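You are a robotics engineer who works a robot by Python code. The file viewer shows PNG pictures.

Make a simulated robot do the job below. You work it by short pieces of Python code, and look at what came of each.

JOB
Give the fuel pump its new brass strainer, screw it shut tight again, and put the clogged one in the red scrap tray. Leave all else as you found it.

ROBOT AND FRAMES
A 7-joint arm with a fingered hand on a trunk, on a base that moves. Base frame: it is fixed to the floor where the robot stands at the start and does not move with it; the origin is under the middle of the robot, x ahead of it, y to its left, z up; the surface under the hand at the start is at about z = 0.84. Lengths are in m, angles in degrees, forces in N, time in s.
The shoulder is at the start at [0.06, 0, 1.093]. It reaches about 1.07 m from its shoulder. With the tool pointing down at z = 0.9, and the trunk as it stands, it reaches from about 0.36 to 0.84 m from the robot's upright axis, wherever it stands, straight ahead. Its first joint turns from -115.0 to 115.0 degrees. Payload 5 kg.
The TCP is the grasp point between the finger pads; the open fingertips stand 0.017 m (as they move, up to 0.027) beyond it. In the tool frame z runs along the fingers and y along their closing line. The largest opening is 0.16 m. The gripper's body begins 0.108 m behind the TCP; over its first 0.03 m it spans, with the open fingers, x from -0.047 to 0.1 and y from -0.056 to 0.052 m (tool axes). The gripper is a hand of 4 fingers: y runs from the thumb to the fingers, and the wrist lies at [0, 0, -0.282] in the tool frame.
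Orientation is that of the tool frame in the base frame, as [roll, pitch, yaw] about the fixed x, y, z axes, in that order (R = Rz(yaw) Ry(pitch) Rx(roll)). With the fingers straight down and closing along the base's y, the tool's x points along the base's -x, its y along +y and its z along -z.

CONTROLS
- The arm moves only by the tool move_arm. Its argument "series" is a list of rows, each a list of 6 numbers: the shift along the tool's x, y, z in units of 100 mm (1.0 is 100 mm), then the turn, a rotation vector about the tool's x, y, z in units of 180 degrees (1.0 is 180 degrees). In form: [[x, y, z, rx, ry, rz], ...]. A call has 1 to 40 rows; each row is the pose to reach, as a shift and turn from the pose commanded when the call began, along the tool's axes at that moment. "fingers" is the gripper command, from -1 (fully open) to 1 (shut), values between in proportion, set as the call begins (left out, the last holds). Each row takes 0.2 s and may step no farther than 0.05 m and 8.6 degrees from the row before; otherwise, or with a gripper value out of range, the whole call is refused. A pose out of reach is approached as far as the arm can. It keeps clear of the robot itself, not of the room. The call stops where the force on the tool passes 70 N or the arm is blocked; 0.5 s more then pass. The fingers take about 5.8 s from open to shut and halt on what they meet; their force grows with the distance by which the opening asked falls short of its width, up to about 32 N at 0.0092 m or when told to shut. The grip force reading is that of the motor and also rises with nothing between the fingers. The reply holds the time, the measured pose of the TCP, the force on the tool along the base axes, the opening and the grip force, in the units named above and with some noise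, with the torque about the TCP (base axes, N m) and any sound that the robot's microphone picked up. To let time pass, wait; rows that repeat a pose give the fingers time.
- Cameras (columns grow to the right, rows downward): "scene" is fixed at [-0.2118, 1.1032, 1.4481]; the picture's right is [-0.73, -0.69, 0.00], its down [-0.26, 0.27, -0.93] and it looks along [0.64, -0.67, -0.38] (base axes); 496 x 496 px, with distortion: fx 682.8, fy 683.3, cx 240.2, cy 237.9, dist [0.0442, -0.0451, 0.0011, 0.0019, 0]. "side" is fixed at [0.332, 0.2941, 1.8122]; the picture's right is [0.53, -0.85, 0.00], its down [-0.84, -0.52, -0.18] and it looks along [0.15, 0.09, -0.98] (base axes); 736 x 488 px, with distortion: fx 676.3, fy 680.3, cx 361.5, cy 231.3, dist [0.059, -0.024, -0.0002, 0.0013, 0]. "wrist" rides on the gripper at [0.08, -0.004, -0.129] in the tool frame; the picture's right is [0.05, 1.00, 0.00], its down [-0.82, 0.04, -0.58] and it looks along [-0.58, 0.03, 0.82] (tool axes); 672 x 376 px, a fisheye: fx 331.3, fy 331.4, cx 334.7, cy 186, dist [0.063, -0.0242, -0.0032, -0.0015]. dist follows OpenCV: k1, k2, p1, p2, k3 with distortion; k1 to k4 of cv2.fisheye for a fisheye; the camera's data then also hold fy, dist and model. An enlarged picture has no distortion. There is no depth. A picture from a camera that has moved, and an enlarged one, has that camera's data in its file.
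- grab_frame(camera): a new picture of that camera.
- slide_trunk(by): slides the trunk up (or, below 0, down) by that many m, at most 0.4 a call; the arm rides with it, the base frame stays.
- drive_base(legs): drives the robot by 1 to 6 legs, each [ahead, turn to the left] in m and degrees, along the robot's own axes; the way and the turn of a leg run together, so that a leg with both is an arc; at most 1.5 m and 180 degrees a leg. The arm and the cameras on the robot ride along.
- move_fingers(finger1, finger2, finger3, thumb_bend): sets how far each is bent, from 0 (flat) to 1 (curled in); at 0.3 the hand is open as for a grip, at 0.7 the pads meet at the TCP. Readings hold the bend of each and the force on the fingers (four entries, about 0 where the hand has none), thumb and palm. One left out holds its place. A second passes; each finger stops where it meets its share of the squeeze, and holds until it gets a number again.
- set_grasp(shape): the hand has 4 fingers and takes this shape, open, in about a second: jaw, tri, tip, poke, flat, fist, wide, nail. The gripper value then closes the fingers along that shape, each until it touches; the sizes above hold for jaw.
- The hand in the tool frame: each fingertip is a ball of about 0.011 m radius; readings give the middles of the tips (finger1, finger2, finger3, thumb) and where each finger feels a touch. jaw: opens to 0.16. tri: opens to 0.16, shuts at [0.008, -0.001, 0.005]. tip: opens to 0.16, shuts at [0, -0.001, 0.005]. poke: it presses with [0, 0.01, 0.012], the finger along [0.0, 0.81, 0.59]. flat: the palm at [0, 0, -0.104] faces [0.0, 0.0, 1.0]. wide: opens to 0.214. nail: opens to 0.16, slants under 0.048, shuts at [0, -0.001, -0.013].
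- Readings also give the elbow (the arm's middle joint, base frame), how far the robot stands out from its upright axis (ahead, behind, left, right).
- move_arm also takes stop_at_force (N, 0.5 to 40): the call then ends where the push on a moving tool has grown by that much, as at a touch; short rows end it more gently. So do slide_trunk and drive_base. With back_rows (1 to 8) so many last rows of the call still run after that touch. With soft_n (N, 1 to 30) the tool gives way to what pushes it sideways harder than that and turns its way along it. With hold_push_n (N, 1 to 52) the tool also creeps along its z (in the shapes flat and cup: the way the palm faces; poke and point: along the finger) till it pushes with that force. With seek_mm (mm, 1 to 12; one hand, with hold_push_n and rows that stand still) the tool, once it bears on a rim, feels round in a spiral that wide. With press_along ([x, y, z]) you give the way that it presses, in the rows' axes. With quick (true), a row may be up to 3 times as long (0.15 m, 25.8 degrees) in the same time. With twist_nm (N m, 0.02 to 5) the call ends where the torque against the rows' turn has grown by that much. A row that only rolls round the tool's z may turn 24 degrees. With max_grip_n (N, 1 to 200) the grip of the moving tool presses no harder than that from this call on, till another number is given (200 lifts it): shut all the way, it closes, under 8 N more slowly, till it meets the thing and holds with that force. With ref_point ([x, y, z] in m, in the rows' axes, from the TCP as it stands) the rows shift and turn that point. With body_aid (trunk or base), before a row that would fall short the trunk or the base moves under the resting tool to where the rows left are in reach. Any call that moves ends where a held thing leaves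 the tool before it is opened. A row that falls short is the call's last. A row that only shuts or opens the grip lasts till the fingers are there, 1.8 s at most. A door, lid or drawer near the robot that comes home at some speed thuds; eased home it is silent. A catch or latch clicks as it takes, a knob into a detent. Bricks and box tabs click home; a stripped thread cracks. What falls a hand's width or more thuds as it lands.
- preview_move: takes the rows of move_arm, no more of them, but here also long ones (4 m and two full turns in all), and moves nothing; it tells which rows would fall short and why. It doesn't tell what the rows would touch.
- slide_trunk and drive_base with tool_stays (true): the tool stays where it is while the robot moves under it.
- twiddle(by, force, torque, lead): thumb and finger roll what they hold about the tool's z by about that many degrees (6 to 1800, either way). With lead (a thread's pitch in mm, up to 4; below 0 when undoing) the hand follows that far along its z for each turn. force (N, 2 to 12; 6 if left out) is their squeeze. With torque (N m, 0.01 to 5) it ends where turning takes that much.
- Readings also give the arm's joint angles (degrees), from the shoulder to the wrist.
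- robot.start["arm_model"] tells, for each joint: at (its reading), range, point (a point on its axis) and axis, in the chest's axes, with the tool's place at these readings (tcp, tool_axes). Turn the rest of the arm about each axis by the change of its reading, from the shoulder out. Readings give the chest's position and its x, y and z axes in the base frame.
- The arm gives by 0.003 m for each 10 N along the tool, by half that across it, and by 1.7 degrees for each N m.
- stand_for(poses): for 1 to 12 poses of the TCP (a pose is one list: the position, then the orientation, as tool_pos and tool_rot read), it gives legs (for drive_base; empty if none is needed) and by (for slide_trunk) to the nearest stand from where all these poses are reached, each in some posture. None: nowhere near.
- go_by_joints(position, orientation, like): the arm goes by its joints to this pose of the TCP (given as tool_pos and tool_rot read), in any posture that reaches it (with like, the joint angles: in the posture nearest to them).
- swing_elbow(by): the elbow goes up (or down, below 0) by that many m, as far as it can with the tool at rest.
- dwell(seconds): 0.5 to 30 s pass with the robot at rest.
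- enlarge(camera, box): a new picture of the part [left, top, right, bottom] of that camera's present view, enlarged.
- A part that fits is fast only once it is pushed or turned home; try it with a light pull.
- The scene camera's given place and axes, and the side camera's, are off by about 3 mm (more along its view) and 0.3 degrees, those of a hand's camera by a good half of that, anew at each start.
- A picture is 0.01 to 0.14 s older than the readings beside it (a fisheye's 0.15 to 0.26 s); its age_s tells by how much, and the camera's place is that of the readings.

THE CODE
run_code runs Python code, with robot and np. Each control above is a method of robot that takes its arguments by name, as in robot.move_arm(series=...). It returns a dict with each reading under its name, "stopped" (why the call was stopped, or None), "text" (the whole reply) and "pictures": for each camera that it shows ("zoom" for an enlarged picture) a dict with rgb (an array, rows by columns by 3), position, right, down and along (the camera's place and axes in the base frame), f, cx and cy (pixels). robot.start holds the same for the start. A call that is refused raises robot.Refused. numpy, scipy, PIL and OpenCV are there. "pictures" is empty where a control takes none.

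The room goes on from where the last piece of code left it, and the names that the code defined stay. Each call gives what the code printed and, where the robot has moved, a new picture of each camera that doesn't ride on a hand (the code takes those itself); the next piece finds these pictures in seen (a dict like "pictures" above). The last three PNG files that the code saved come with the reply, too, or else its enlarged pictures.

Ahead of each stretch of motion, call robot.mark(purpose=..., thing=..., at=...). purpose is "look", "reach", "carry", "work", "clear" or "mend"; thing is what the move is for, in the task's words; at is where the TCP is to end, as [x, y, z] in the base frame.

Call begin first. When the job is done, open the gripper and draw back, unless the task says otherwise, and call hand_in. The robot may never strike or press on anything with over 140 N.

Request:
begin()

```text
The code runs in /workdir/runs/start0.
t: 0.0
tool_pos: [0.5442, 0.0301, 1.0756]
tool_rot: [-179.9, 0.0, -180.0]
contact_force: [0.3, -0.3, 0.2]
wrist_torque: [0.03, -0.03, 0.04]
opening: 0.1604
finger_force: 0.1
shape: jaw
bend: [0.3, 0.3, 0.3, 0.3]
finger forces: [0.1, 0.0, 0.0, 0.0, 0.0, 0.0]
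fingertips: [[0.0299, 0.0899, 0.007], [0.0002, 0.0893, 0.0062], [-0.0302, 0.0891, 0.0068], [0.0001, -0.0915, 0.0035]]
joint angles: [3.3, 10.0, 7.7, 102.0, -24.4, 80.6, -108.1]
elbow: [0.1667, 0.0001, 1.4675]
trunk travel left (down, up): [-0.702, 0.288]
robot x, y, heading: [0.0017, 0.0017, -0.1]
stands out: [0.602, 0.302, 0.345, 0.345]
chest position: [-0.0004, -0.001, 1.0917]
chest axes: [[1.0, 0.0, 0.0], [0.0, 1.0, -0.0001], [0.0, 0.0001, 1.0]]
at 0 s; pictures: scene, side
```

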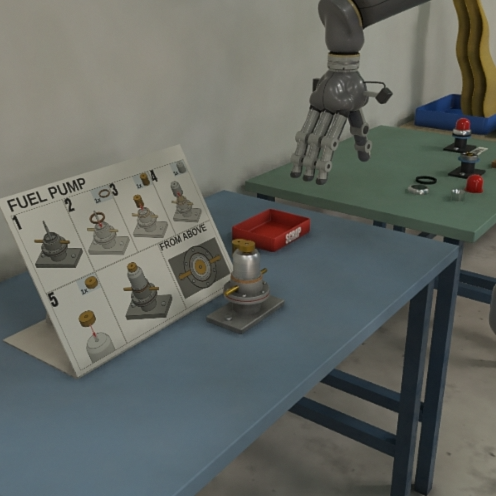

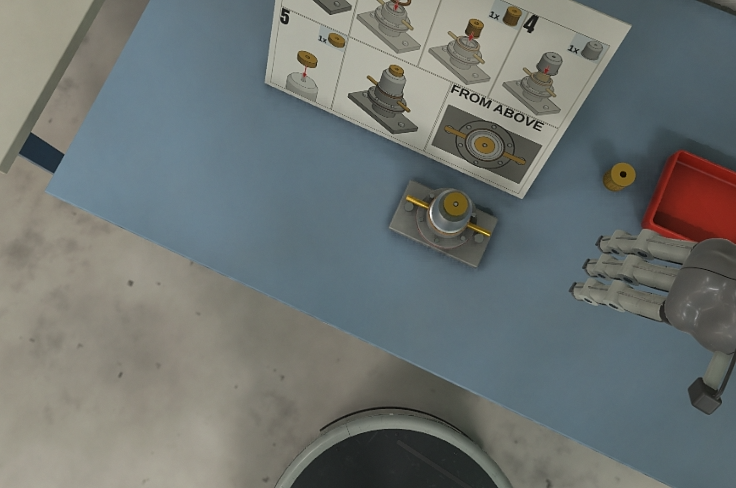

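```python
from PIL import Image
import cv2
print({k:(v if k!='pictures' else list(v.keys())) for k,v in robot.start.items()})
def save(p,name):
    Image.fromarray(p['rgb']).save(name)
def Z(cam,box,name):
    r=robot.enlarge(camera=cam,box=box)
    p=r['pictures']['zoom']; save(p,name); return p
z1=Z('scene',[0,140,240,380],'a.png')
z2=Z('scene',[195,225,305,335],'b.png')
z3=Z('side',[380,160,510,280],'c.png')
print({k:v for k,v in z1.items() if k!='rgb'}, z1['rgb'].shape)
```

```text
{'stopped': None, 'text': 't: 0.0\ntool_pos: [0.5442, 0.0301, 1.0756]\ntool_rot: [-179.9, 0.0, -180.0]\ncontact_force: [0.3, -0.3, 0.2]\nwrist_torque: [0.03, -0.03, 0.04]\nopening: 0.1604\nfinger_force: 0.1\nshape: jaw\nbend: [0.3, 0.3, 0.3, 0.3]\nfinger forces: [0.1, 0.0, 0.0, 0.0, 0.0, 0.0]\nfingertips: [[0.0299, 0.0899, 0.007], [0.0002, 0.0893, 0.0062], [-0.0302, 0.0891, 0.0068], [0.0001, -0.0915, 0.0035]]\njoint angles: [3.3, 10.0, 7.7, 102.0, -24.4, 80.6, -108.1]\nelbow: [0.1667, 0.0001, 1.4675]\ntrunk travel left (down, up): [-0.702, 0.288]\nrobot x, y, heading: [0.0017, 0.0017, -0.1]\nstands out: [0.602, 0.302, 0.345, 0.345]\nchest position: [-0.0004, -0.001, 1.0917]\nchest axes: [[1.0, 0.0, 0.0], [0.0, 1.0, -0.0001], [0.0, 0.0001, 1.0]]', 't': 0.0, 'tool_pos': [0.5442, 0.0301, 1.0756], 'tool_rot': [-179.9, 0.0, -180.0], 'contact_force': [0.3, -0.3, 0.2], 'wrist_torque': [0.03, -0.03, 0.04], 'opening': 0.1604, 'finger_force': 0.1, 'shape': 'jaw', 'bend': [0.3, 0.3, 0.3, 0.3], 'finger forces': [0.1, 0.0, 0.0, 0.0, 0.0, 0.0], 'fingertips': [[0.0299, 0.0899, 0.007], [0.0002, 0.0893, 0.0062], [-0.0302, 0.0891, 0.0068], [0.0001, -0.0915, 0.0035]], 'joint angles': [3.3, 10.0, 7.7, 102.0, -24.4, 80.6, -108.1], 'elbow': [0.1667, 0.0001, 1.4675], 'trunk travel left (down, up)': [-0.702, 0.288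], 'robot x, y, heading': [0.0017, 0.0017, -0.1], 'stands out': [0.602, 0.302, 0.345, 0.345], 'chest position': [-0.0004, -0.001, 1.0917], 'chest axes': [[1.0, 0.0, 0.0], [0.0, 1.0, -0.0001], [0.0, 0.0001, 1.0]], 'pictures': ['scene', 'wrist', 'side'], 'arm_model': {'at': [3.3, 9.99, 7.73, 101.98, -24.42, 80.58, -108.12], 'range': [[-112.0, 112.0], [-18.0, 155.0], [-147.0, 147.0], [2.0, 147.0], [-164.0, 164.0], [-164.0, 164.0], [-172.0, 172.0]], 'point': [[0.06, -0.0001, -0.0999], [0.0599, -0.0001, 0.0001], [0.08, -0.0012, 0.1144], [0.1658, -0.0009, 0.3743], [0.2969, 0.0093, 0.3641], [0.544, 0.0303, 0.2645], [0.5441, 0.0303, 0.1945]], 'axis': [[0.0, 0.0001, -1.0], [0.0575, 0.9983, 0.0001], [0.1732, -0.0101, 0.9848], [-0.0753, 0.9969, 0.0234], [0.9246, 0.0786, -0.3726], [0.2695, 0.823, -0.5], [0.0002, 0.0001, -1.0]], 'slides': [False, False, False, False, False, False, False], 'tcp': [0.5441, 0.0303, -0.0172], 'tool_axes': [[-1.0, 0.0, -0.0002], [0.0, 1.0, 0.0001], [0.0002, 0.0001, -1.0]]}}
{'position': array([-0.2118,  1.1032,  1.4481]), 'right': array([-0.7258, -0.6879,  0.    ]), 'down': array([-0.2592,  0.2735, -0.9263]), 'along': array([ 0.6372, -0.6723, -0.3769]), 'f': 1414.6, 'cx': 496.1, 'cy': 202.4, 'age_s': 0.07} (496, 496, 3)
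at 0 s; pictures: a.png, b.png, c.png
```

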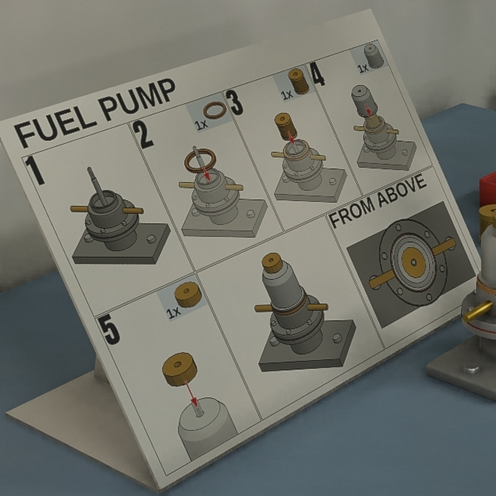

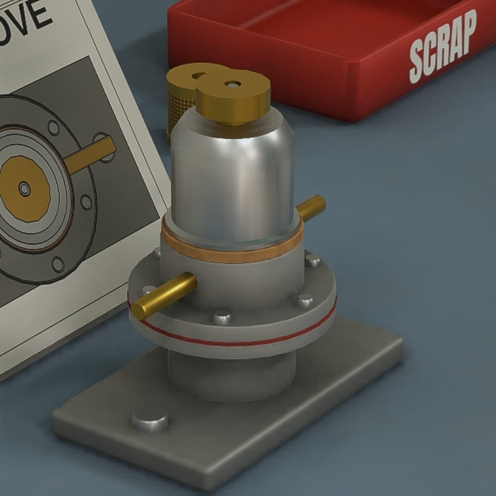

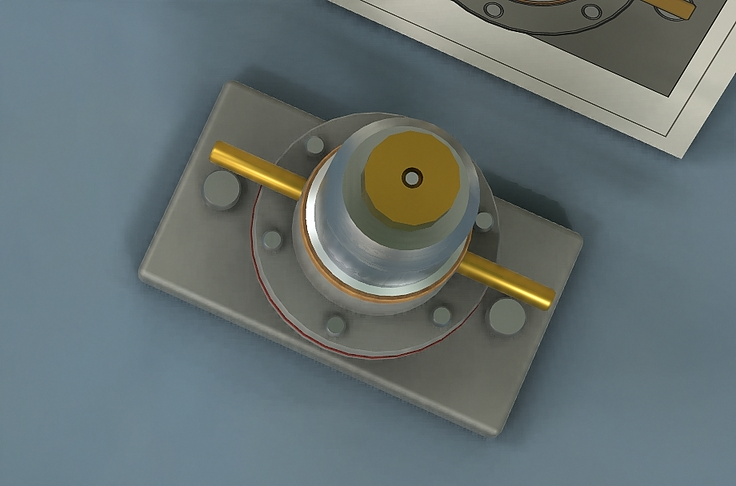

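```python
z4=Z('side',[260,0,640,200],'a.png')
z5=Z('side',[580,130,736,250],'b.png')
w=robot.grab_frame(camera='wrist')['pictures']['wrist']; save(w,'c.png')
print({k:v for k,v in w.items() if k!='rgb'})
print({k:v for k,v in robot.start['pictures']['side'].items() if k!='rgb'})
```

```text
{'position': array([0.4638, 0.026 , 1.2031]), 'right': array([-0.0504,  0.9988,  0.    ]), 'down': array([0.815 , 0.0411, 0.578 ]), 'along': array([ 0.5773,  0.0291, -0.816 ]), 'f': 331.3, 'cx': 334.7, 'cy': 186.0, 'fy': 331.4, 'dist': array([ 0.063 , -0.0242, -0.0032, -0.0015]), 'model': 'fisheye', 'age_s': 0.247}
{'position': array([0.332 , 0.2941, 1.8122]), 'right': array([ 0.5254, -0.8509,  0.    ]), 'down': array([-0.8374, -0.5171, -0.1773]), 'along': array([ 0.1508,  0.0931, -0.9842]), 'f': 676.3, 'cx': 361.5, 'cy': 231.3, 'fy': 680.3, 'dist': array([ 0.059 , -0.024 , -0.0002,  0.0013,  0.    ]), 'model': 'radial', 'age_s': 0.066}
at 0 s; pictures: a.png, b.png, c.png
```

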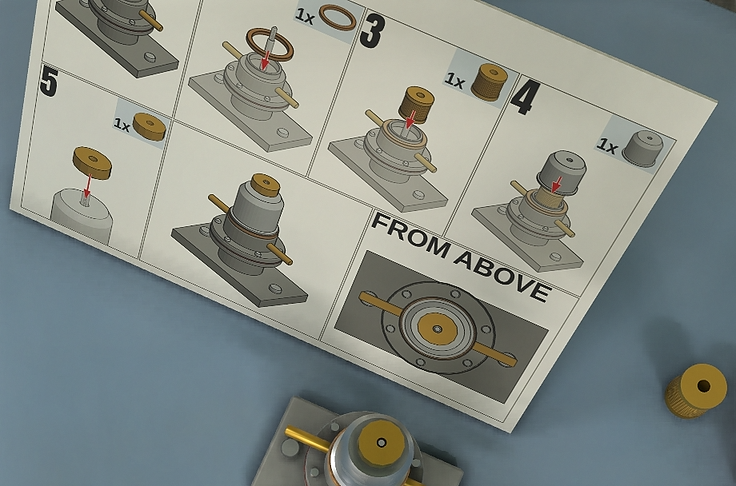

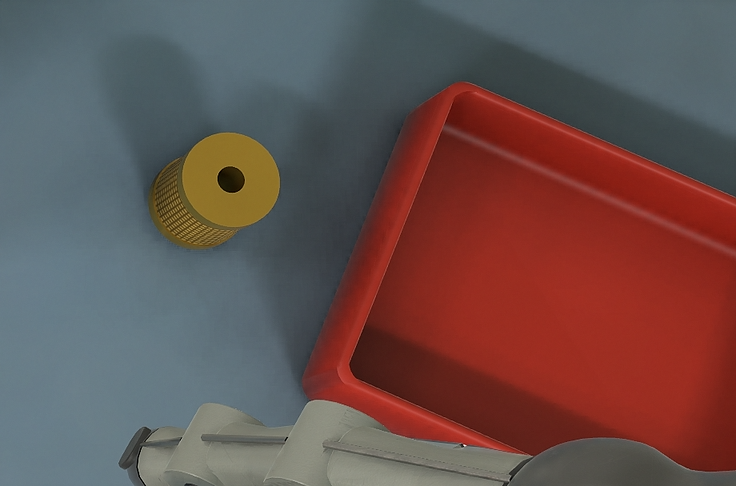

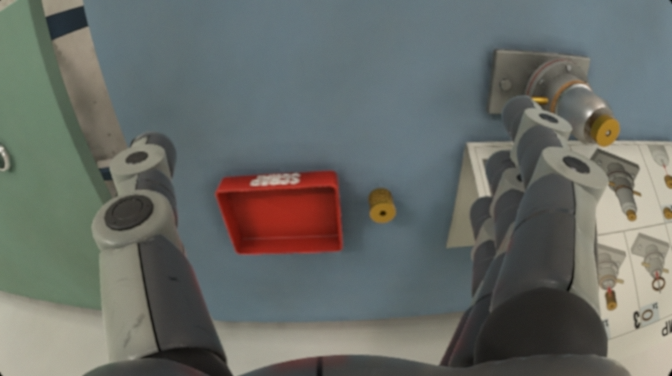

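```python
_=Z('scene',[20,195,103,278],'a.png')
_=Z('scene',[75,175,158,258],'b.png')
_=Z('scene',[125,155,208,238],'c.png')
```

```text
at 0 s; pictures: a.png, b.png, c.png
```

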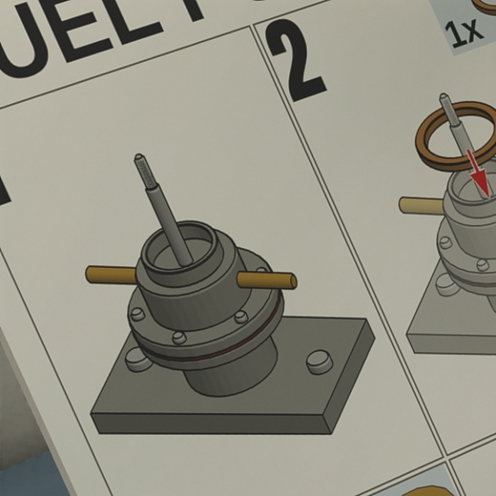

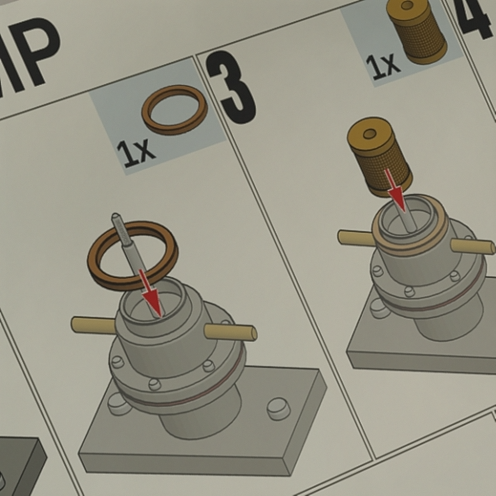

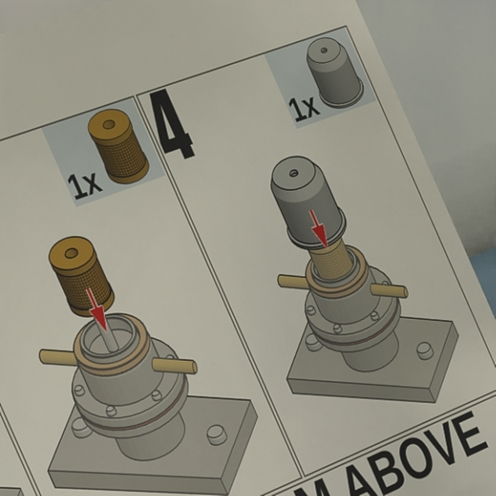

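```python
from scipy.spatial.transform import Rotation as Rot
def ray(p,u,v):
    if 'model' in p and p['model']=='fisheye':
        K=np.array([[p['f'],0,p['cx']],[0,p['fy'],p['cy']],[0,0,1.]])
        x,y=cv2.fisheye.undistortPoints(np.array([[[u,v]]],float),K,np.array(p['dist'],float))[0,0]
    elif 'model' in p:
        K=np.array([[p['f'],0,p['cx']],[0,p['fy'],p['cy']],[0,0,1.]])
        x,y=cv2.undistortPoints(np.array([[[u,v]]],float),K,np.array(p['dist'],float))[0,0]
    else:
        x=(u-p['cx'])/p['f']; y=(v-p['cy'])/p.get('fy',p['f'])
    d=np.array(p['along'])+x*np.array(p['right'])+y*np.array(p['down'])
    return np.array(p['position'],float), d/np.linalg.norm(d)
def proj(p,X):
    X=np.atleast_2d(np.array(X,float))-p['position']
    c=np.stack([X@p['right'],X@p['down'],X@p['along']],1)
    if 'model' in p:
        K=np.array([[p['f'],0,p['cx']],[0,p['fy'],p['cy']],[0,0,1.]])
        if p['model']=='fisheye':
            return cv2.fisheye.projectPoints(c[None],np.zeros(3),np.zeros(3),K,np.array(p['dist'],float))[0][0]
        return cv2.projectPoints(c,np.zeros(3),np.zeros(3),K,np.array(p['dist'],float))[0][:,0]
    return np.stack([p['cx']+p['f']*c[:,0]/c[:,2],p['cy']+p.get('fy',p['f'])*c[:,1]/c[:,2]],1)
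def atz(p,u,v,z):
    o,d=ray(p,u,v); return o+d*(z-o[2])/d[2]
def tri(*rs):
    A=np.zeros((3,3));b=np.zeros(3)
    for o,d in rs:
        M=np.eye(3)-np.outer(d,d);A+=M;b+=M@o
    X=np.linalg.solve(A,b)
    return X,[round(float(np.linalg.norm(np.cross(X-o,d))),4) for o,d in rs]
np.set_printoptions(precision=4,suppress=True)
sc=Z('scene',[205,228,288,311],'a.png')
sd=Z('side',[387,172,510,254],'b.png')
ws=Z('wrist',[326,175,438,238],'c.png')
for p in (sc,sd,ws): print({k:v for k,v in p.items() if k!='rgb'},p['rgb'].shape)
print('nut top',tri(ray(z2,232,83),ray(z3,412,177),ray(w,609,132)))
print('nut top',tri(ray(z2,232,83),ray(z3,412,177)))
print('strainer top',tri(ray(z2,200,73),ray(z5,231,179),ray(w,383,213)))
print('strainer top',tri(ray(z2,200,73),ray(z5,231,179)))
print('plate corner',tri(ray(z2,208,473),ray(z3,140,272)))
print('plate corner',tri(ray(z2,52,414),ray(z3,229,82)))
print('plate corner',tri(ray(z2,403,339),ray(z3,498,433)))
```

```text
{'position': array([-0.2118,  1.1032,  1.4481]), 'right': array([-0.7258, -0.6879,  0.    ]), 'down': array([-0.2592,  0.2735, -0.9263]), 'along': array([ 0.6372, -0.6723, -0.3769]), 'f': 4080.1, 'cx': 210.3, 'cy': 59.3, 'age_s': 0.07} (496, 496, 3)
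{'position': array([0.332 , 0.2941, 1.8122]), 'right': array([ 0.5254, -0.8509,  0.    ]), 'down': array([-0.8374, -0.5171, -0.1773]), 'along': array([ 0.1508,  0.0931, -0.9842]), 'f': 4035.4, 'cx': -149.6, 'cy': 351.7, 'age_s': 0.066} (486, 736, 3)
{'position': array([0.4638, 0.026 , 1.2031]), 'right': array([-0.0504,  0.9988,  0.    ]), 'down': array([0.815 , 0.0411, 0.578 ]), 'along': array([ 0.5773,  0.0291, -0.816 ]), 'f': 1925.9, 'cx': 50.6, 'cy': 212.4, 'age_s': 0.247} (672, 672, 3)
nut top (array([0.5502, 0.2861, 0.9802]), [0.0033, 0.0046, 0.0036])
nut top (array([0.5481, 0.289 , 0.9851]), [0.0025, 0.0025])
strainer top (array([0.7372, 0.106 , 0.8775]), [0.0029, 0.0053, 0.0046])
strainer top (array([0.7343, 0.1109, 0.8832]), [0.0023, 0.0023])
plate corner (array([0.5018, 0.3524, 0.8555]), [0.0031, 0.0031])
plate corner (array([0.5778, 0.3615, 0.8561]), [0.0026, 0.0026])
plate corner (array([0.5185, 0.2165, 0.8561]), [0.0031, 0.0031])
at 0 s; pictures: a.png, b.png, c.png
```

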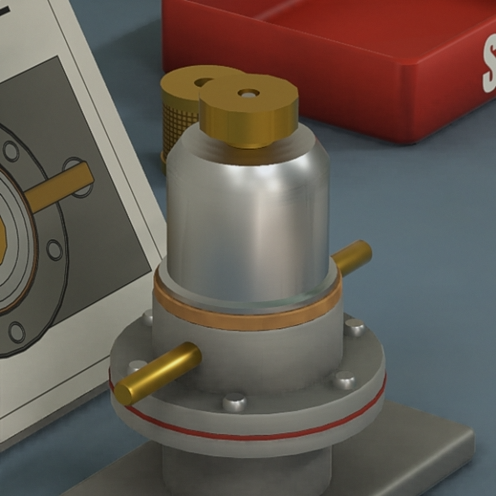

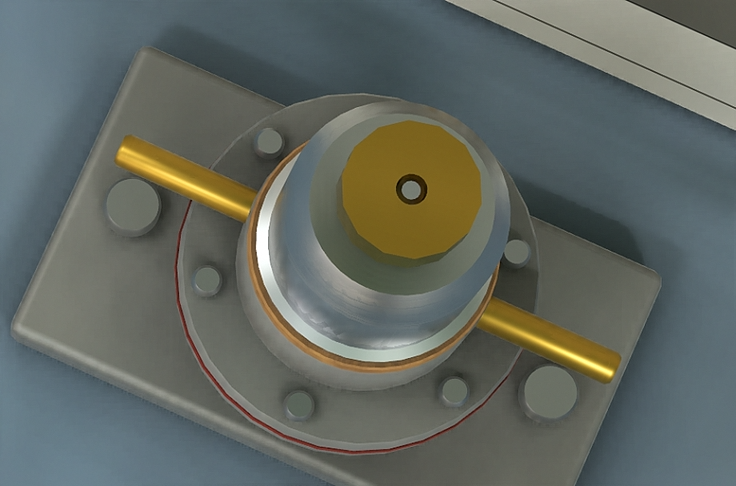

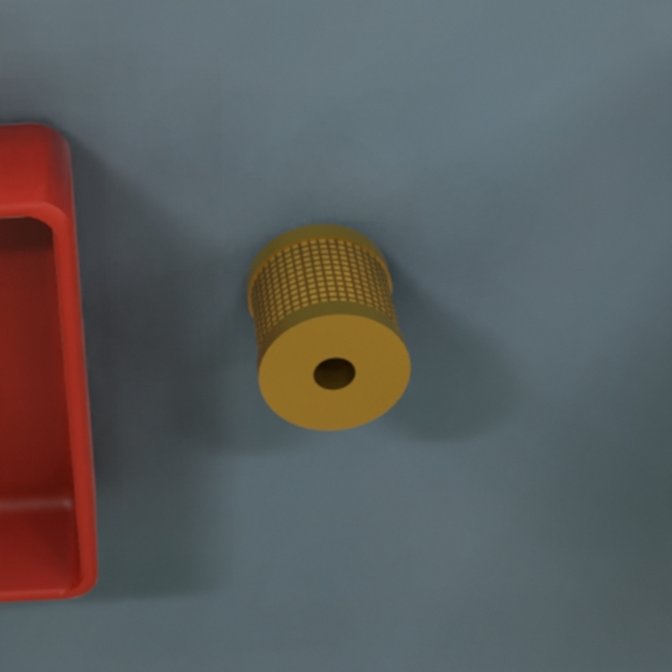

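```python
h1=Z('scene',[283,105,373,195],'a.png')
h2=Z('side',[560,220,700,320],'b.png')
h3=Z('wrist',[480,30,630,160],'c.png')
```

```text
at 0 s; pictures: a.png, b.png, c.png
```

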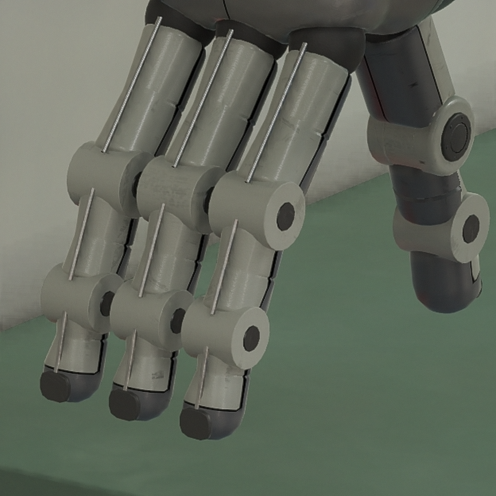

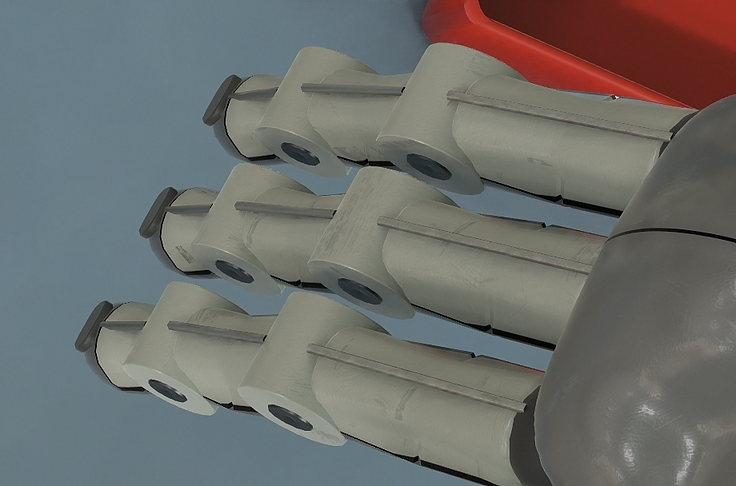

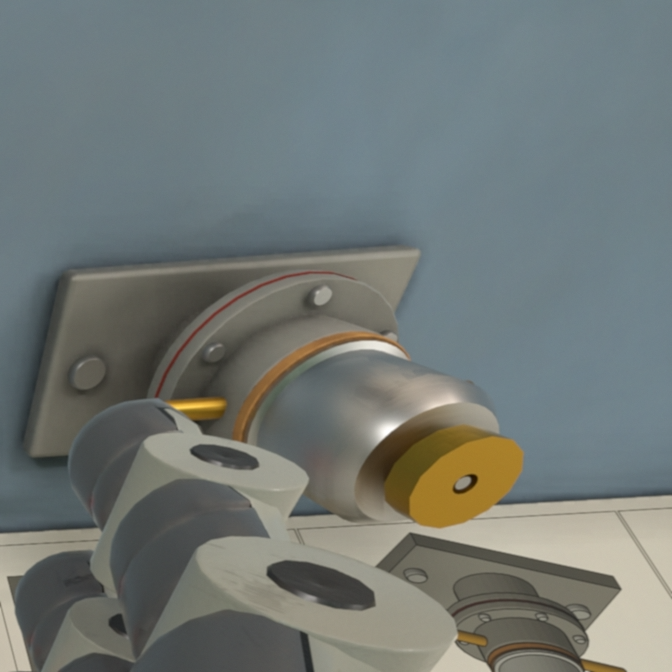

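```python
def RT(r): return Rot.from_euler('xyz',r['tool_rot'],degrees=True).as_matrix()
def tipsW(r): return np.array(r['tool_pos'])+np.array(r['fingertips'])@RT(r).T
def overlay(p,pts,name,rad=0.011):
    im=p['rgb'].copy()
    for X in pts:
        o=np.array(p['position']); d=X-o; d/=np.linalg.norm(d)
        a=np.cross(d,[0.3,0.2,1]);a/=np.linalg.norm(a);b=np.cross(d,a)
        c=[X+rad*(a*np.cos(t)+b*np.sin(t)) for t in np.linspace(0,2*np.pi,40)]
        uv=proj(p,c)
        cv2.polylines(im,[np.round(uv*8).astype(np.int32)],True,(0,255,0),1,cv2.LINE_AA,3)
    Image.fromarray(im).save(name)
T0=tipsW(robot.start); print(T0)
overlay(h1,T0,'a.png');overlay(h2,T0,'b.png');overlay(h3,T0,'c.png')
print(proj(h1,T0),proj(h2,T0),proj(h3,T0))
print({k:v for k,v in h3.items() if k!='rgb'})
```

```text
[[ 0.5143  0.12    1.0684]
 [ 0.544   0.1194  1.0692]
 [ 0.5744  0.1192  1.0686]
 [ 0.5441 -0.0614  1.0723]]
[[208.8342 418.5955]
 [140.2361 398.0038]
 [ 71.2133 381.7426]
 [441.3628 286.4897]] [[154.39   364.9761]
 [220.8599 253.4191]
 [284.3404 140.3604]
 [956.5912 683.7974]] [[ 143.9948  459.4304]
 [  79.7091  603.3839]
 [  25.6596  718.5108]
 [-857.3193  571.4778]]
{'position': array([0.4638, 0.026 , 1.2031]), 'right': array([-0.0504,  0.9988,  0.    ]), 'down': array([0.815 , 0.0411, 0.578 ]), 'along': array([ 0.5773,  0.0291, -0.816 ]), 'f': 800.5, 'cx': -371.7, 'cy': 644.7, 'age_s': 0.247}
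at 0 s; pictures: a.png, b.png, c.png
```

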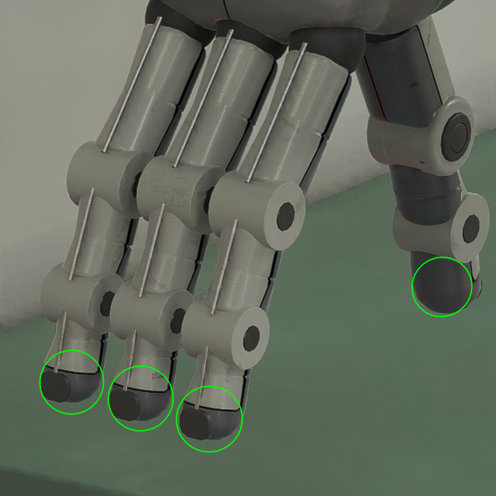

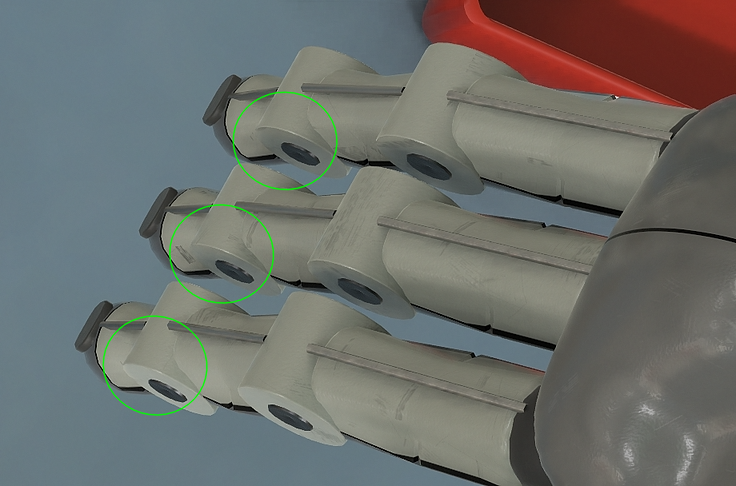

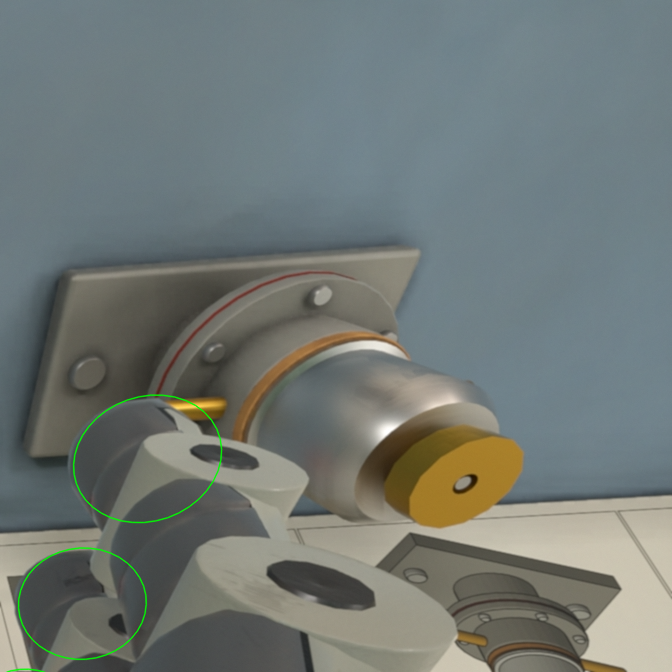

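```python
from scipy.optimize import least_squares
CAL={'scene':np.zeros(6),'side':np.zeros(6),'wrist':np.zeros(6)}
def cor(p,cam,c=None):
    c=CAL[cam] if c is None else c
    M=np.stack([p['right'],p['down'],p['along']],1)
    U,_,Vt=np.linalg.svd(M);M=U@Vt
    M2=M@Rot.from_rotvec(c[3:]).as_matrix()
    q=dict(p);q['position']=np.array(p['position'])+M@c[:3];q['right'],q['down'],q['along']=M2.T
    return q
OBS=[] # name, cam, pic, u, v, sigma px
def ob(n,cam,p,u,v,s=2): OBS.append((n,cam,{k:v_ for k,v_ in p.items() if k!='rgb'},u,v,s))
KNOWN={}
ob('nut','scene',sc,249,92);ob('nut','side',sd,412,189);ob('nut','wrist',h3,465,484)
ob('str','scene',sc,207,83);ob('str','side',z5,231,179);ob('str','wrist',ws,334,374)
ob('b1','side',sd,549,391);ob('b1','wrist',h3,89,373)
ob('b2','side',sd,133,204);ob('b2','scene',z2,149,415)
ob('f1','side',sd,299,404);ob('f1','wrist',h3,322,296);ob('f1','scene',sc,344,376)
ob('f2','side',sd,454,390);ob('f2','wrist',h3,215,353);ob('f2','scene',sc,354,323)
ob('f3','side',sd,207,279);ob('f3','scene',sc,234,397)
for i,(u,v) in enumerate([(213,409),(142,391),(73,373),(443,283)]): ob('t%d'%i,'scene',h1,u,v,3)
for i,(u,v) in enumerate([(130,346),(196,231),(261,119)]): ob('t%d'%i,'side',h2,u,v,5)
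ob('t0','wrist',h3,142,461,5);ob('t1','wrist',h3,76,604,5)
for i in range(4): KNOWN['t%d'%i]=(T0[i],0.0006)
def BA(verbose=True):
    names=sorted({o[0] for o in OBS})
    X0={}
    for n in names:
        X0[n]=KNOWN[n][0] if n in KNOWN else tri(*[ray(o[2],o[3],o[4]) for o in OBS if o[0]==n])[0]
    cams=['scene','side','wrist']
    sig={'scene':np.array([.003,.003,.005]+[np.radians(.3)]*3),'side':np.array([.003,.003,.005]+[np.radians(.3)]*3),'wrist':np.array([.0017,.0017,.003]+[np.radians(.17)]*3)}
    def f(x):
        C={c:x[6*i:6*i+6] for i,c in enumerate(cams)}
        P={n:x[18+3*i:21+3*i] for i,n in enumerate(names)}
        r=[]
        for n,cam,p,u,v,s in OBS: r+=list((proj(cor(p,cam,C[cam]),P[n])[0]-[u,v])/s)
        for c in cams: r+=list(C[c]/sig[c])
        for n in KNOWN:
            if n in P: r+=list((P[n]-KNOWN[n][0])/KNOWN[n][1])
        return np.array(r)
    s=least_squares(f,np.concatenate([np.zeros(18)]+[X0[n] for n in names]),x_scale=0.001)
    cov=np.linalg.inv(s.jac.T@s.jac);sd_=np.sqrt(np.diag(cov))
    for i,c in enumerate(cams): CAL[c]=s.x[6*i:6*i+6]; print(c,CAL[c][:3]*1000,np.degrees(CAL[c][3:]))
    P={n:s.x[18+3*i:21+3*i] for i,n in enumerate(names)}
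    for i,n in enumerate(names): print(n,P[n],(sd_[18+3*i:21+3*i]*1000).round(1))
    if verbose: print(np.round(s.fun[:2*len(OBS)].reshape(-1,2),1).tolist())
    return P
P=BA()
```

```text
scene [-0.6719  1.0442 -0.6435] [-0.0837  0.0055 -0.1414]
side [2.4231 1.3909 0.1685] [-0.2397  0.2002  0.0002]
wrist [-0.4589  0.044  -1.9064] [-0.0531 -0.0087 -0.0078]
b1 [0.5569 0.2289 0.8557] [1.  0.9 2. ]
b2 [0.544  0.3376 0.8549] [1.1 1.2 1.6]
f1 [0.5146 0.2789 0.8958] [0.9 0.9 1.1]
f2 [0.5362 0.2501 0.8959] [0.9 0.9 1.1]
f3 [0.5287 0.312  0.8958] [1.  1.1 1.3]
nut [0.5503 0.2831 0.9791] [0.8 0.9 1. ]
str [0.7385 0.1028 0.8738] [1.3 0.9 1.5]
t0 [0.5141 0.1199 1.0687] [0.5 0.5 0.5]
t1 [0.5441 0.1195 1.0692] [0.5 0.5 0.5]
t2 [0.5745 0.1192 1.0687] [0.5 0.5 0.5]
t3 [ 0.5441 -0.0613  1.072 ] [0.6 0.6 0.6]
[[0.0, 0.0], [0.1, -0.1], [0.0, -0.1], [0.2, 0.1], [-0.4, -0.0], [-0.2, 0.2], [-0.1, 0.1], [-0.0, 0.2], [-0.0, -0.0], [0.1, 0.0], [-0.0, 0.1], [-0.1, -0.1], [-0.2, -0.1], [0.3, 0.1], [0.3, -0.0], [-0.1, 0.2], [-0.0, -0.1], [0.1, 0.0], [-0.5, 0.5], [0.1, -0.2], [0.1, 0.2], [0.2, -0.8], [0.1, -0.2], [0.2, 0.3], [-0.0, 0.1], [-0.2, -0.1], [0.2, -0.1]]
at 0 s; pictures: none, as the robot has not moved
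```

```python
def rings(p,cam,rs,name,scale=1):
    q=cor(p,cam); im=p['rgb'].copy()
    if scale!=1: im=cv2.resize(im,None,fx=scale,fy=scale,interpolation=cv2.INTER_CUBIC)
    for (x,y,z,r) in rs:
        c=[[x+r*np.cos(t),y+r*np.sin(t),z] for t in np.linspace(0,2*np.pi,60)]
        uv=(proj(q,c)+0.5)*scale-0.5
        cv2.polylines(im,[np.round(uv*8).astype(np.int32)],True,(0,255,0),1,cv2.LINE_AA,3)
    Image.fromarray(im).save(name)
px,py=P['nut'][:2]
rs=[(px,py,.979,.01475),(px,py,.968,.01475),(px,py,.964,.019),(px,py,.958,.024),(px,py,.921,.0275),(px,py,.916,.028)]
rings(sc,'scene',rs,'a.png',2)
sx,sy=P['str'][:2]
rs2=[(sx,sy,.8738,.015),(sx,sy,.8738,.004),(sx,sy,.838,.015)]
rings(ws,'wrist',rs2,'b.png');rings(z5,'side',rs2,'c.png')
S0=robot.start['pictures']
cs,cd,cw=cor(S0['scene'],'scene'),cor(S0['side'],'side'),cor(w,'wrist')
print('board top right',tri(ray(cs,180,145),ray(cd,631,25)))
print('board bottom right',tri(ray(cw,468,143),ray(cd,523,198)))
print('board bottom left',tri(ray(cs,78,377),ray(cd,265,83)))
print('tray near +y',tri(ray(cor(sc,'scene'),408,60),ray(cw,338,186),ray(cor(z5,'side'),340,378)))
print('tray far +y',tri(ray(cor(z2,'scene'),169,9),ray(cw,343,251),ray(cor(z5,'side'),457,85)))
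print('tray near -y',tri(ray(cs,309,219),ray(cw,216,192)))
print('tray far -y',tri(ray(cs,270,209),ray(cw,237,253)))
print('table edge',atz(cd,48,191,.838),atz(cd,668,487,.838),atz(cs,459,247,.838))
```

```text
board top right (array([0.7919, 0.2213, 1.1034]), [0.0008, 0.0008])
board bottom right (array([0.6421, 0.2036, 0.8473]), [0.0012, 0.0012])
board bottom left (array([0.5945, 0.6201, 0.8426]), [0.0001, 0.0001])
tray near +y (array([0.6948, 0.0401, 0.8771]), [0.0007, 0.001, 0.0016])
tray far +y (array([0.8084, 0.0534, 0.8767]), [0.0005, 0.0013, 0.0016])
tray near -y (array([ 0.7162, -0.1147,  0.8734]), [0.0012, 0.0012])
tray far -y (array([ 0.8288, -0.1021,  0.8737]), [0.0012, 0.0012])
table edge [0.2895 0.7991 0.838 ] [ 0.4001 -0.1565  0.838 ] [ 0.4171 -0.284   0.838 ]
at 0 s; pictures: a.png, b.png, c.png
```

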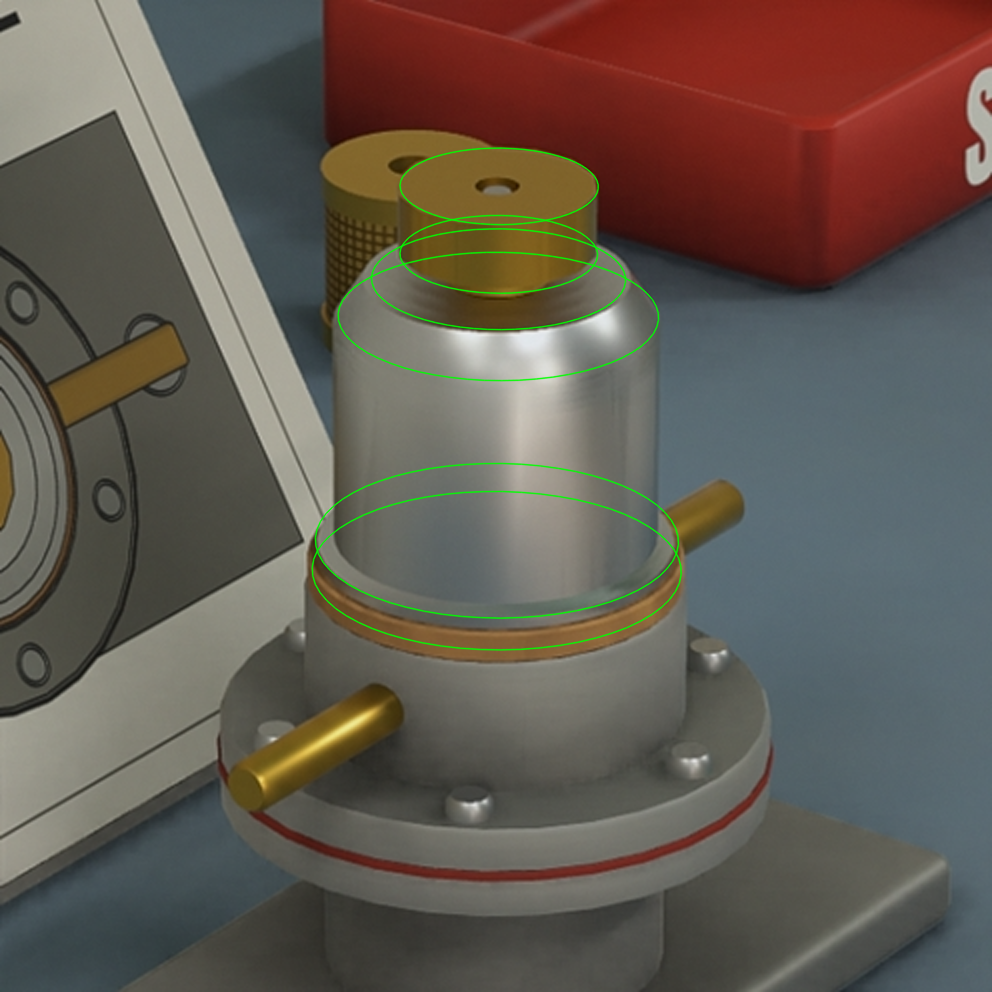

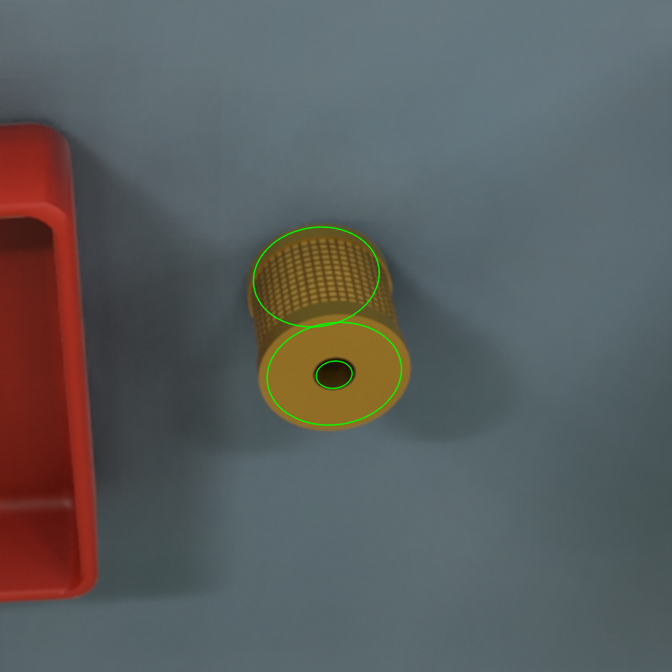

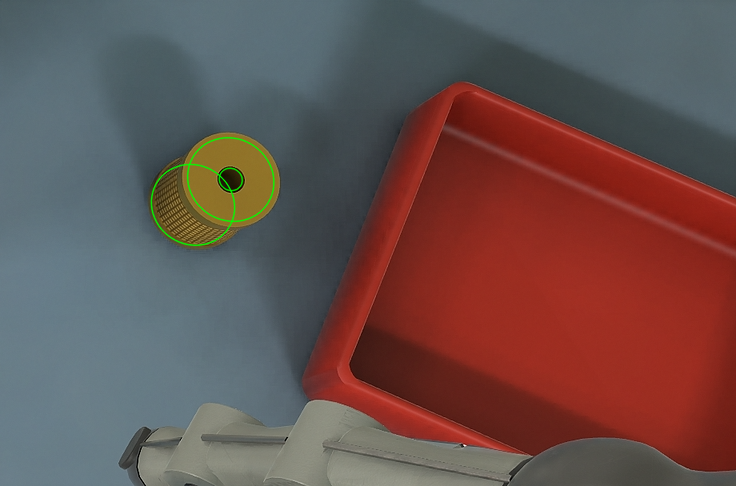

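```python
from scipy.spatial.transform import Slerp
def Rdown(yaw=0): return Rot.from_euler('z',yaw,degrees=True).as_matrix()@np.diag([-1.,1,-1])
ST={'p':np.array(robot.start['tool_pos']),'R':Rdown(0),'last':robot.start}
def show(r,keys=('t','tool_pos','tool_rot','contact_force','wrist_torque','opening','finger_force','finger forces','fingertips','joint angles')):
    print(r['text']); print('stopped:',r['stopped'])
def fo(op): return float(np.clip(1-op/0.08,-1,1))
def path(wps,R1=None,v=0.035,blend=0.03,nmin=2,p0=None):
    p0=ST['p'] if p0 is None else p0
    W=[np.array(p0,float)]+[np.array(x,float) for x in wps]
    pts=[W[0]]
    for i in range(1,len(W)-1):
        a,b,c=W[i-1],W[i],W[i+1]
        la,lc=np.linalg.norm(b-a),np.linalg.norm(c-b)
        da=min(blend,la*(0.5 if i>1 else 1)); dc=min(blend,lc*(0.5 if i<len(W)-2 else 1))
        s=b+(a-b)/la*da; e=b+(c-b)/lc*dc
        for t in np.linspace(0,1,12): pts.append((1-t)**2*s+2*t*(1-t)*b+t*t*e)
    pts.append(W[-1]); pts=np.array(pts)
    L=np.concatenate([[0],np.cumsum(np.linalg.norm(np.diff(pts,axis=0),axis=1)+1e-9)])
    R0=ST['R']; R1=R0 if R1 is None else R1
    ang=np.degrees(Rot.from_matrix(R0.T@R1).magnitude())
    n=int(max(nmin,np.ceil(L[-1]*1.5/v),np.ceil(ang*1.5/8)))
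    t=np.arange(1,n+1)/n; s=3*t**2-2*t**3
    Pp=np.stack([np.interp(s*L[-1],L,pts[:,k]) for k in range(3)],1)
    Rr=Slerp([0,1],Rot.from_matrix([R0,R1]))(np.clip(s,0,1)).as_matrix()
    return Pp,Rr
def torows(Pp,Rr):
    R0=ST['R']
    return [list(map(float,np.concatenate([R0.T@(p-ST['p'])*10,Rot.from_matrix(R0.T@R).as_rotvec()/np.pi]))) for p,R in zip(Pp,Rr)]
def sync(r):
    ST['p']=np.array(r['tool_pos']);ST['last']=r
def go(wps,R1=None,v=0.035,blend=0.03,nmin=2,quiet=False,**kw):
    Pp,Rr=path(wps,R1,v,blend,nmin)
    r=robot.move_arm(series=torows(Pp,Rr),**kw)
    ST['last']=r
    if r['stopped'] or 'hold_push_n' in kw or 'soft_n' in kw:
        ST['p']=np.array(r['tool_pos']); ST['R']=Rr[-1] if R1 is None else RT(r)
    else: ST['p']=Pp[-1];ST['R']=Rr[-1]
    if not quiet: show(r)
    print('cmd',ST['p'],'meas-cmd mm',((np.array(r['tool_pos'])-ST['p'])*1000).round(1))
    return r
NUT=P['nut'].copy()
robot.mark(purpose='reach',thing='brass nut of the fuel pump',at=[float(NUT[0]),float(NUT[1]),0.983])
r=robot.set_grasp(shape='tip');show(r)
r=go([[NUT[0],NUT[1],1.0756],[NUT[0],NUT[1],1.025]],blend=0.05,nmin=18,fingers=fo(0.05))
print(list(r['pictures'].keys()))
g=robot.grab_frame(camera='wrist');print(g['text']);w1=g['pictures']['wrist'];save(w1,'a.png')
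```

```text
t: 0.9
tool_pos: [0.5442, 0.0301, 1.0756]
tool_rot: [-179.9, 0.0, -180.0]
contact_force: [-0.9, 0.5, -0.5]
wrist_torque: [-0.02, 0.02, 0.0]
opening: 0.1604
finger_force: 0.0
shape: tip
bend: [0.03, 0.3, 0.03, 0.25]
finger forces: [0.1, 0.0, 0.1, 0.1, 0.0, 0.1]
fingertips: [[0.0307, 0.1222, -0.0135], [0.0002, 0.0893, 0.0062], [-0.0303, 0.1231, -0.0137], [0.0002, -0.0935, 0.0036]]
joint angles: [3.3, 10.0, 7.7, 102.0, -24.4, 80.6, -108.1]
elbow: [0.1667, 0.0001, 1.4675]
trunk travel left (down, up): [-0.702, 0.288]
robot x, y, heading: [0.0017, 0.0017, -0.1]
stands out: [0.602, 0.302, 0.345, 0.345]
chest position: [-0.0004, -0.001, 1.0917]
chest axes: [[1.0, 0.0, -0.0001], [0.0, 1.0, -0.0001], [0.0001, 0.0001, 1.0]]
stopped: None
t: 4.9
tool_pos: [0.5497, 0.2835, 1.0256]
tool_rot: [-179.9, 0.0, -180.0]
contact_force: [0.6, -0.1, 0.2]
wrist_torque: [0.01, 0.02, 0.02]
opening: 0.0495
finger_force: 0.1
shape: tip
bend: [0.01, 0.58, 0.01, 0.58]
finger forces: [0.0, 0.1, 0.0, 0.0, 0.0, 0.0]
fingertips: [[0.0298, 0.1248, -0.0156], [0.0008, 0.0345, 0.0062], [-0.0296, 0.1252, -0.0148], [0.0004, -0.0364, 0.0041]]
joint angles: [-17.4, 24.4, 16.6, 90.5, -29.5, 78.2, -76.4]
elbow: [0.241, 0.0702, 1.4314]
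joints allow a turn about the tool's z of: [350.0, -110.0]
trunk travel left (down, up): [-0.702, 0.288]
robot x, y, heading: [0.0017, 0.0017, -0.1]
stands out: [0.605, 0.302, 0.424, 0.345]
chest position: [-0.0003, -0.0009, 1.0917]
chest axes: [[1.0, 0.0, -0.0002], [0.0, 1.0, -0.0002], [0.0002, 0.0002, 1.0]]
stopped: None
cmd [0.5503 0.2831 1.025 ] meas-cmd mm [-0.6  0.4  0.6]
[]
taken
at 5 s; pictures: scene, side, a.png
```

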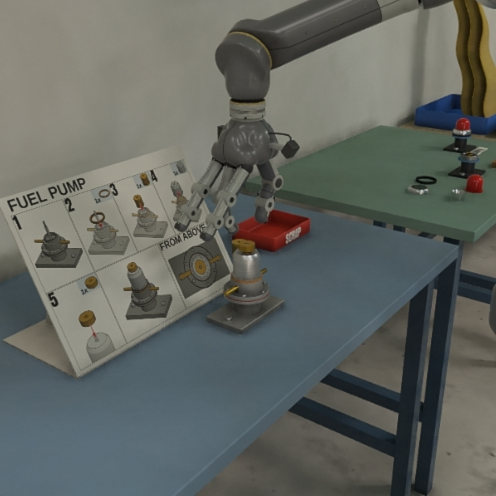

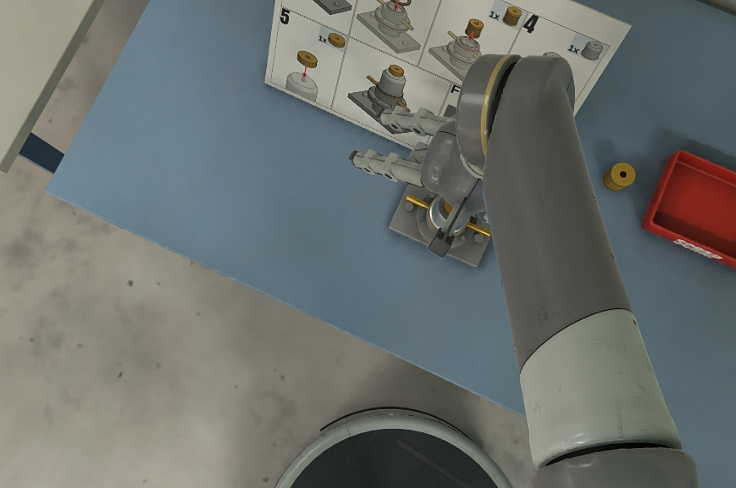

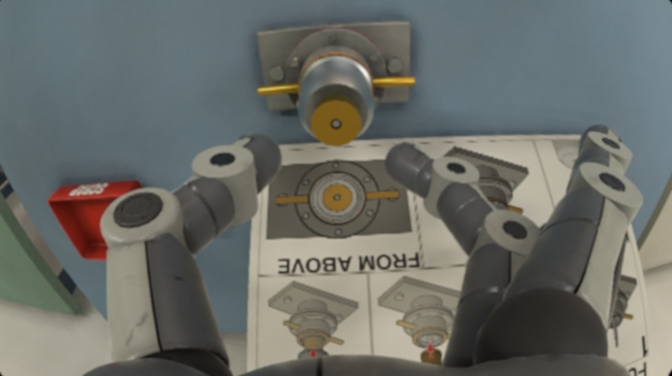

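```python
k1=Z('wrist',[255,5,425,175],'a.png')
k2=Z('scene',[195,185,285,275],'b.png')
T1=tipsW(r);print(T1)
overlay(cor(k2,'scene'),T1,'b.png')
k3=Z('wrist',[230,60,440,270],'c.png')
overlay(cor(k3,'wrist'),T1,'c.png')
for n in ['nut','b1','b2','f1','f2','f3']: print(n,proj(cor(k1,'wrist'),P[n]))
print(proj(cor(k2,'scene'),T1),proj(cor(k3,'wrist'),T1))
print(k1['position'],k3['position'],w1['position'],k1['along'],k3['along'])
```

```text
[[0.5199 0.4083 1.041 ]
 [0.5489 0.318  1.0193]
 [0.5793 0.4087 1.0402]
 [0.5493 0.2471 1.0216]]
nut [[312.5829 499.5203]]
b1 [[ 96.4533 301.4523]]
b2 [[534.8249 271.1447]]
f1 [[302.1173 160.4495]]
f2 [[162.0971 263.0825]]
f3 [[455.4876 242.262 ]]
[[ 67.5094 272.8036]
 [212.7747 235.0794]
 [-71.4133 224.223 ]
 [363.6913 170.9978]] [[1336.0277  265.7683]
 [ 552.9491  339.5292]
 [1099.5674  593.4659]
 [  99.8712  328.2766]]
[0.4701 0.2799 1.1514] [0.4701 0.2799 1.1514] [0.4701 0.2799 1.1514] [ 0.5768  0.0294 -0.8164] [ 0.5768  0.0294 -0.8164]
at 5 s; pictures: a.png, b.png, c.png
```

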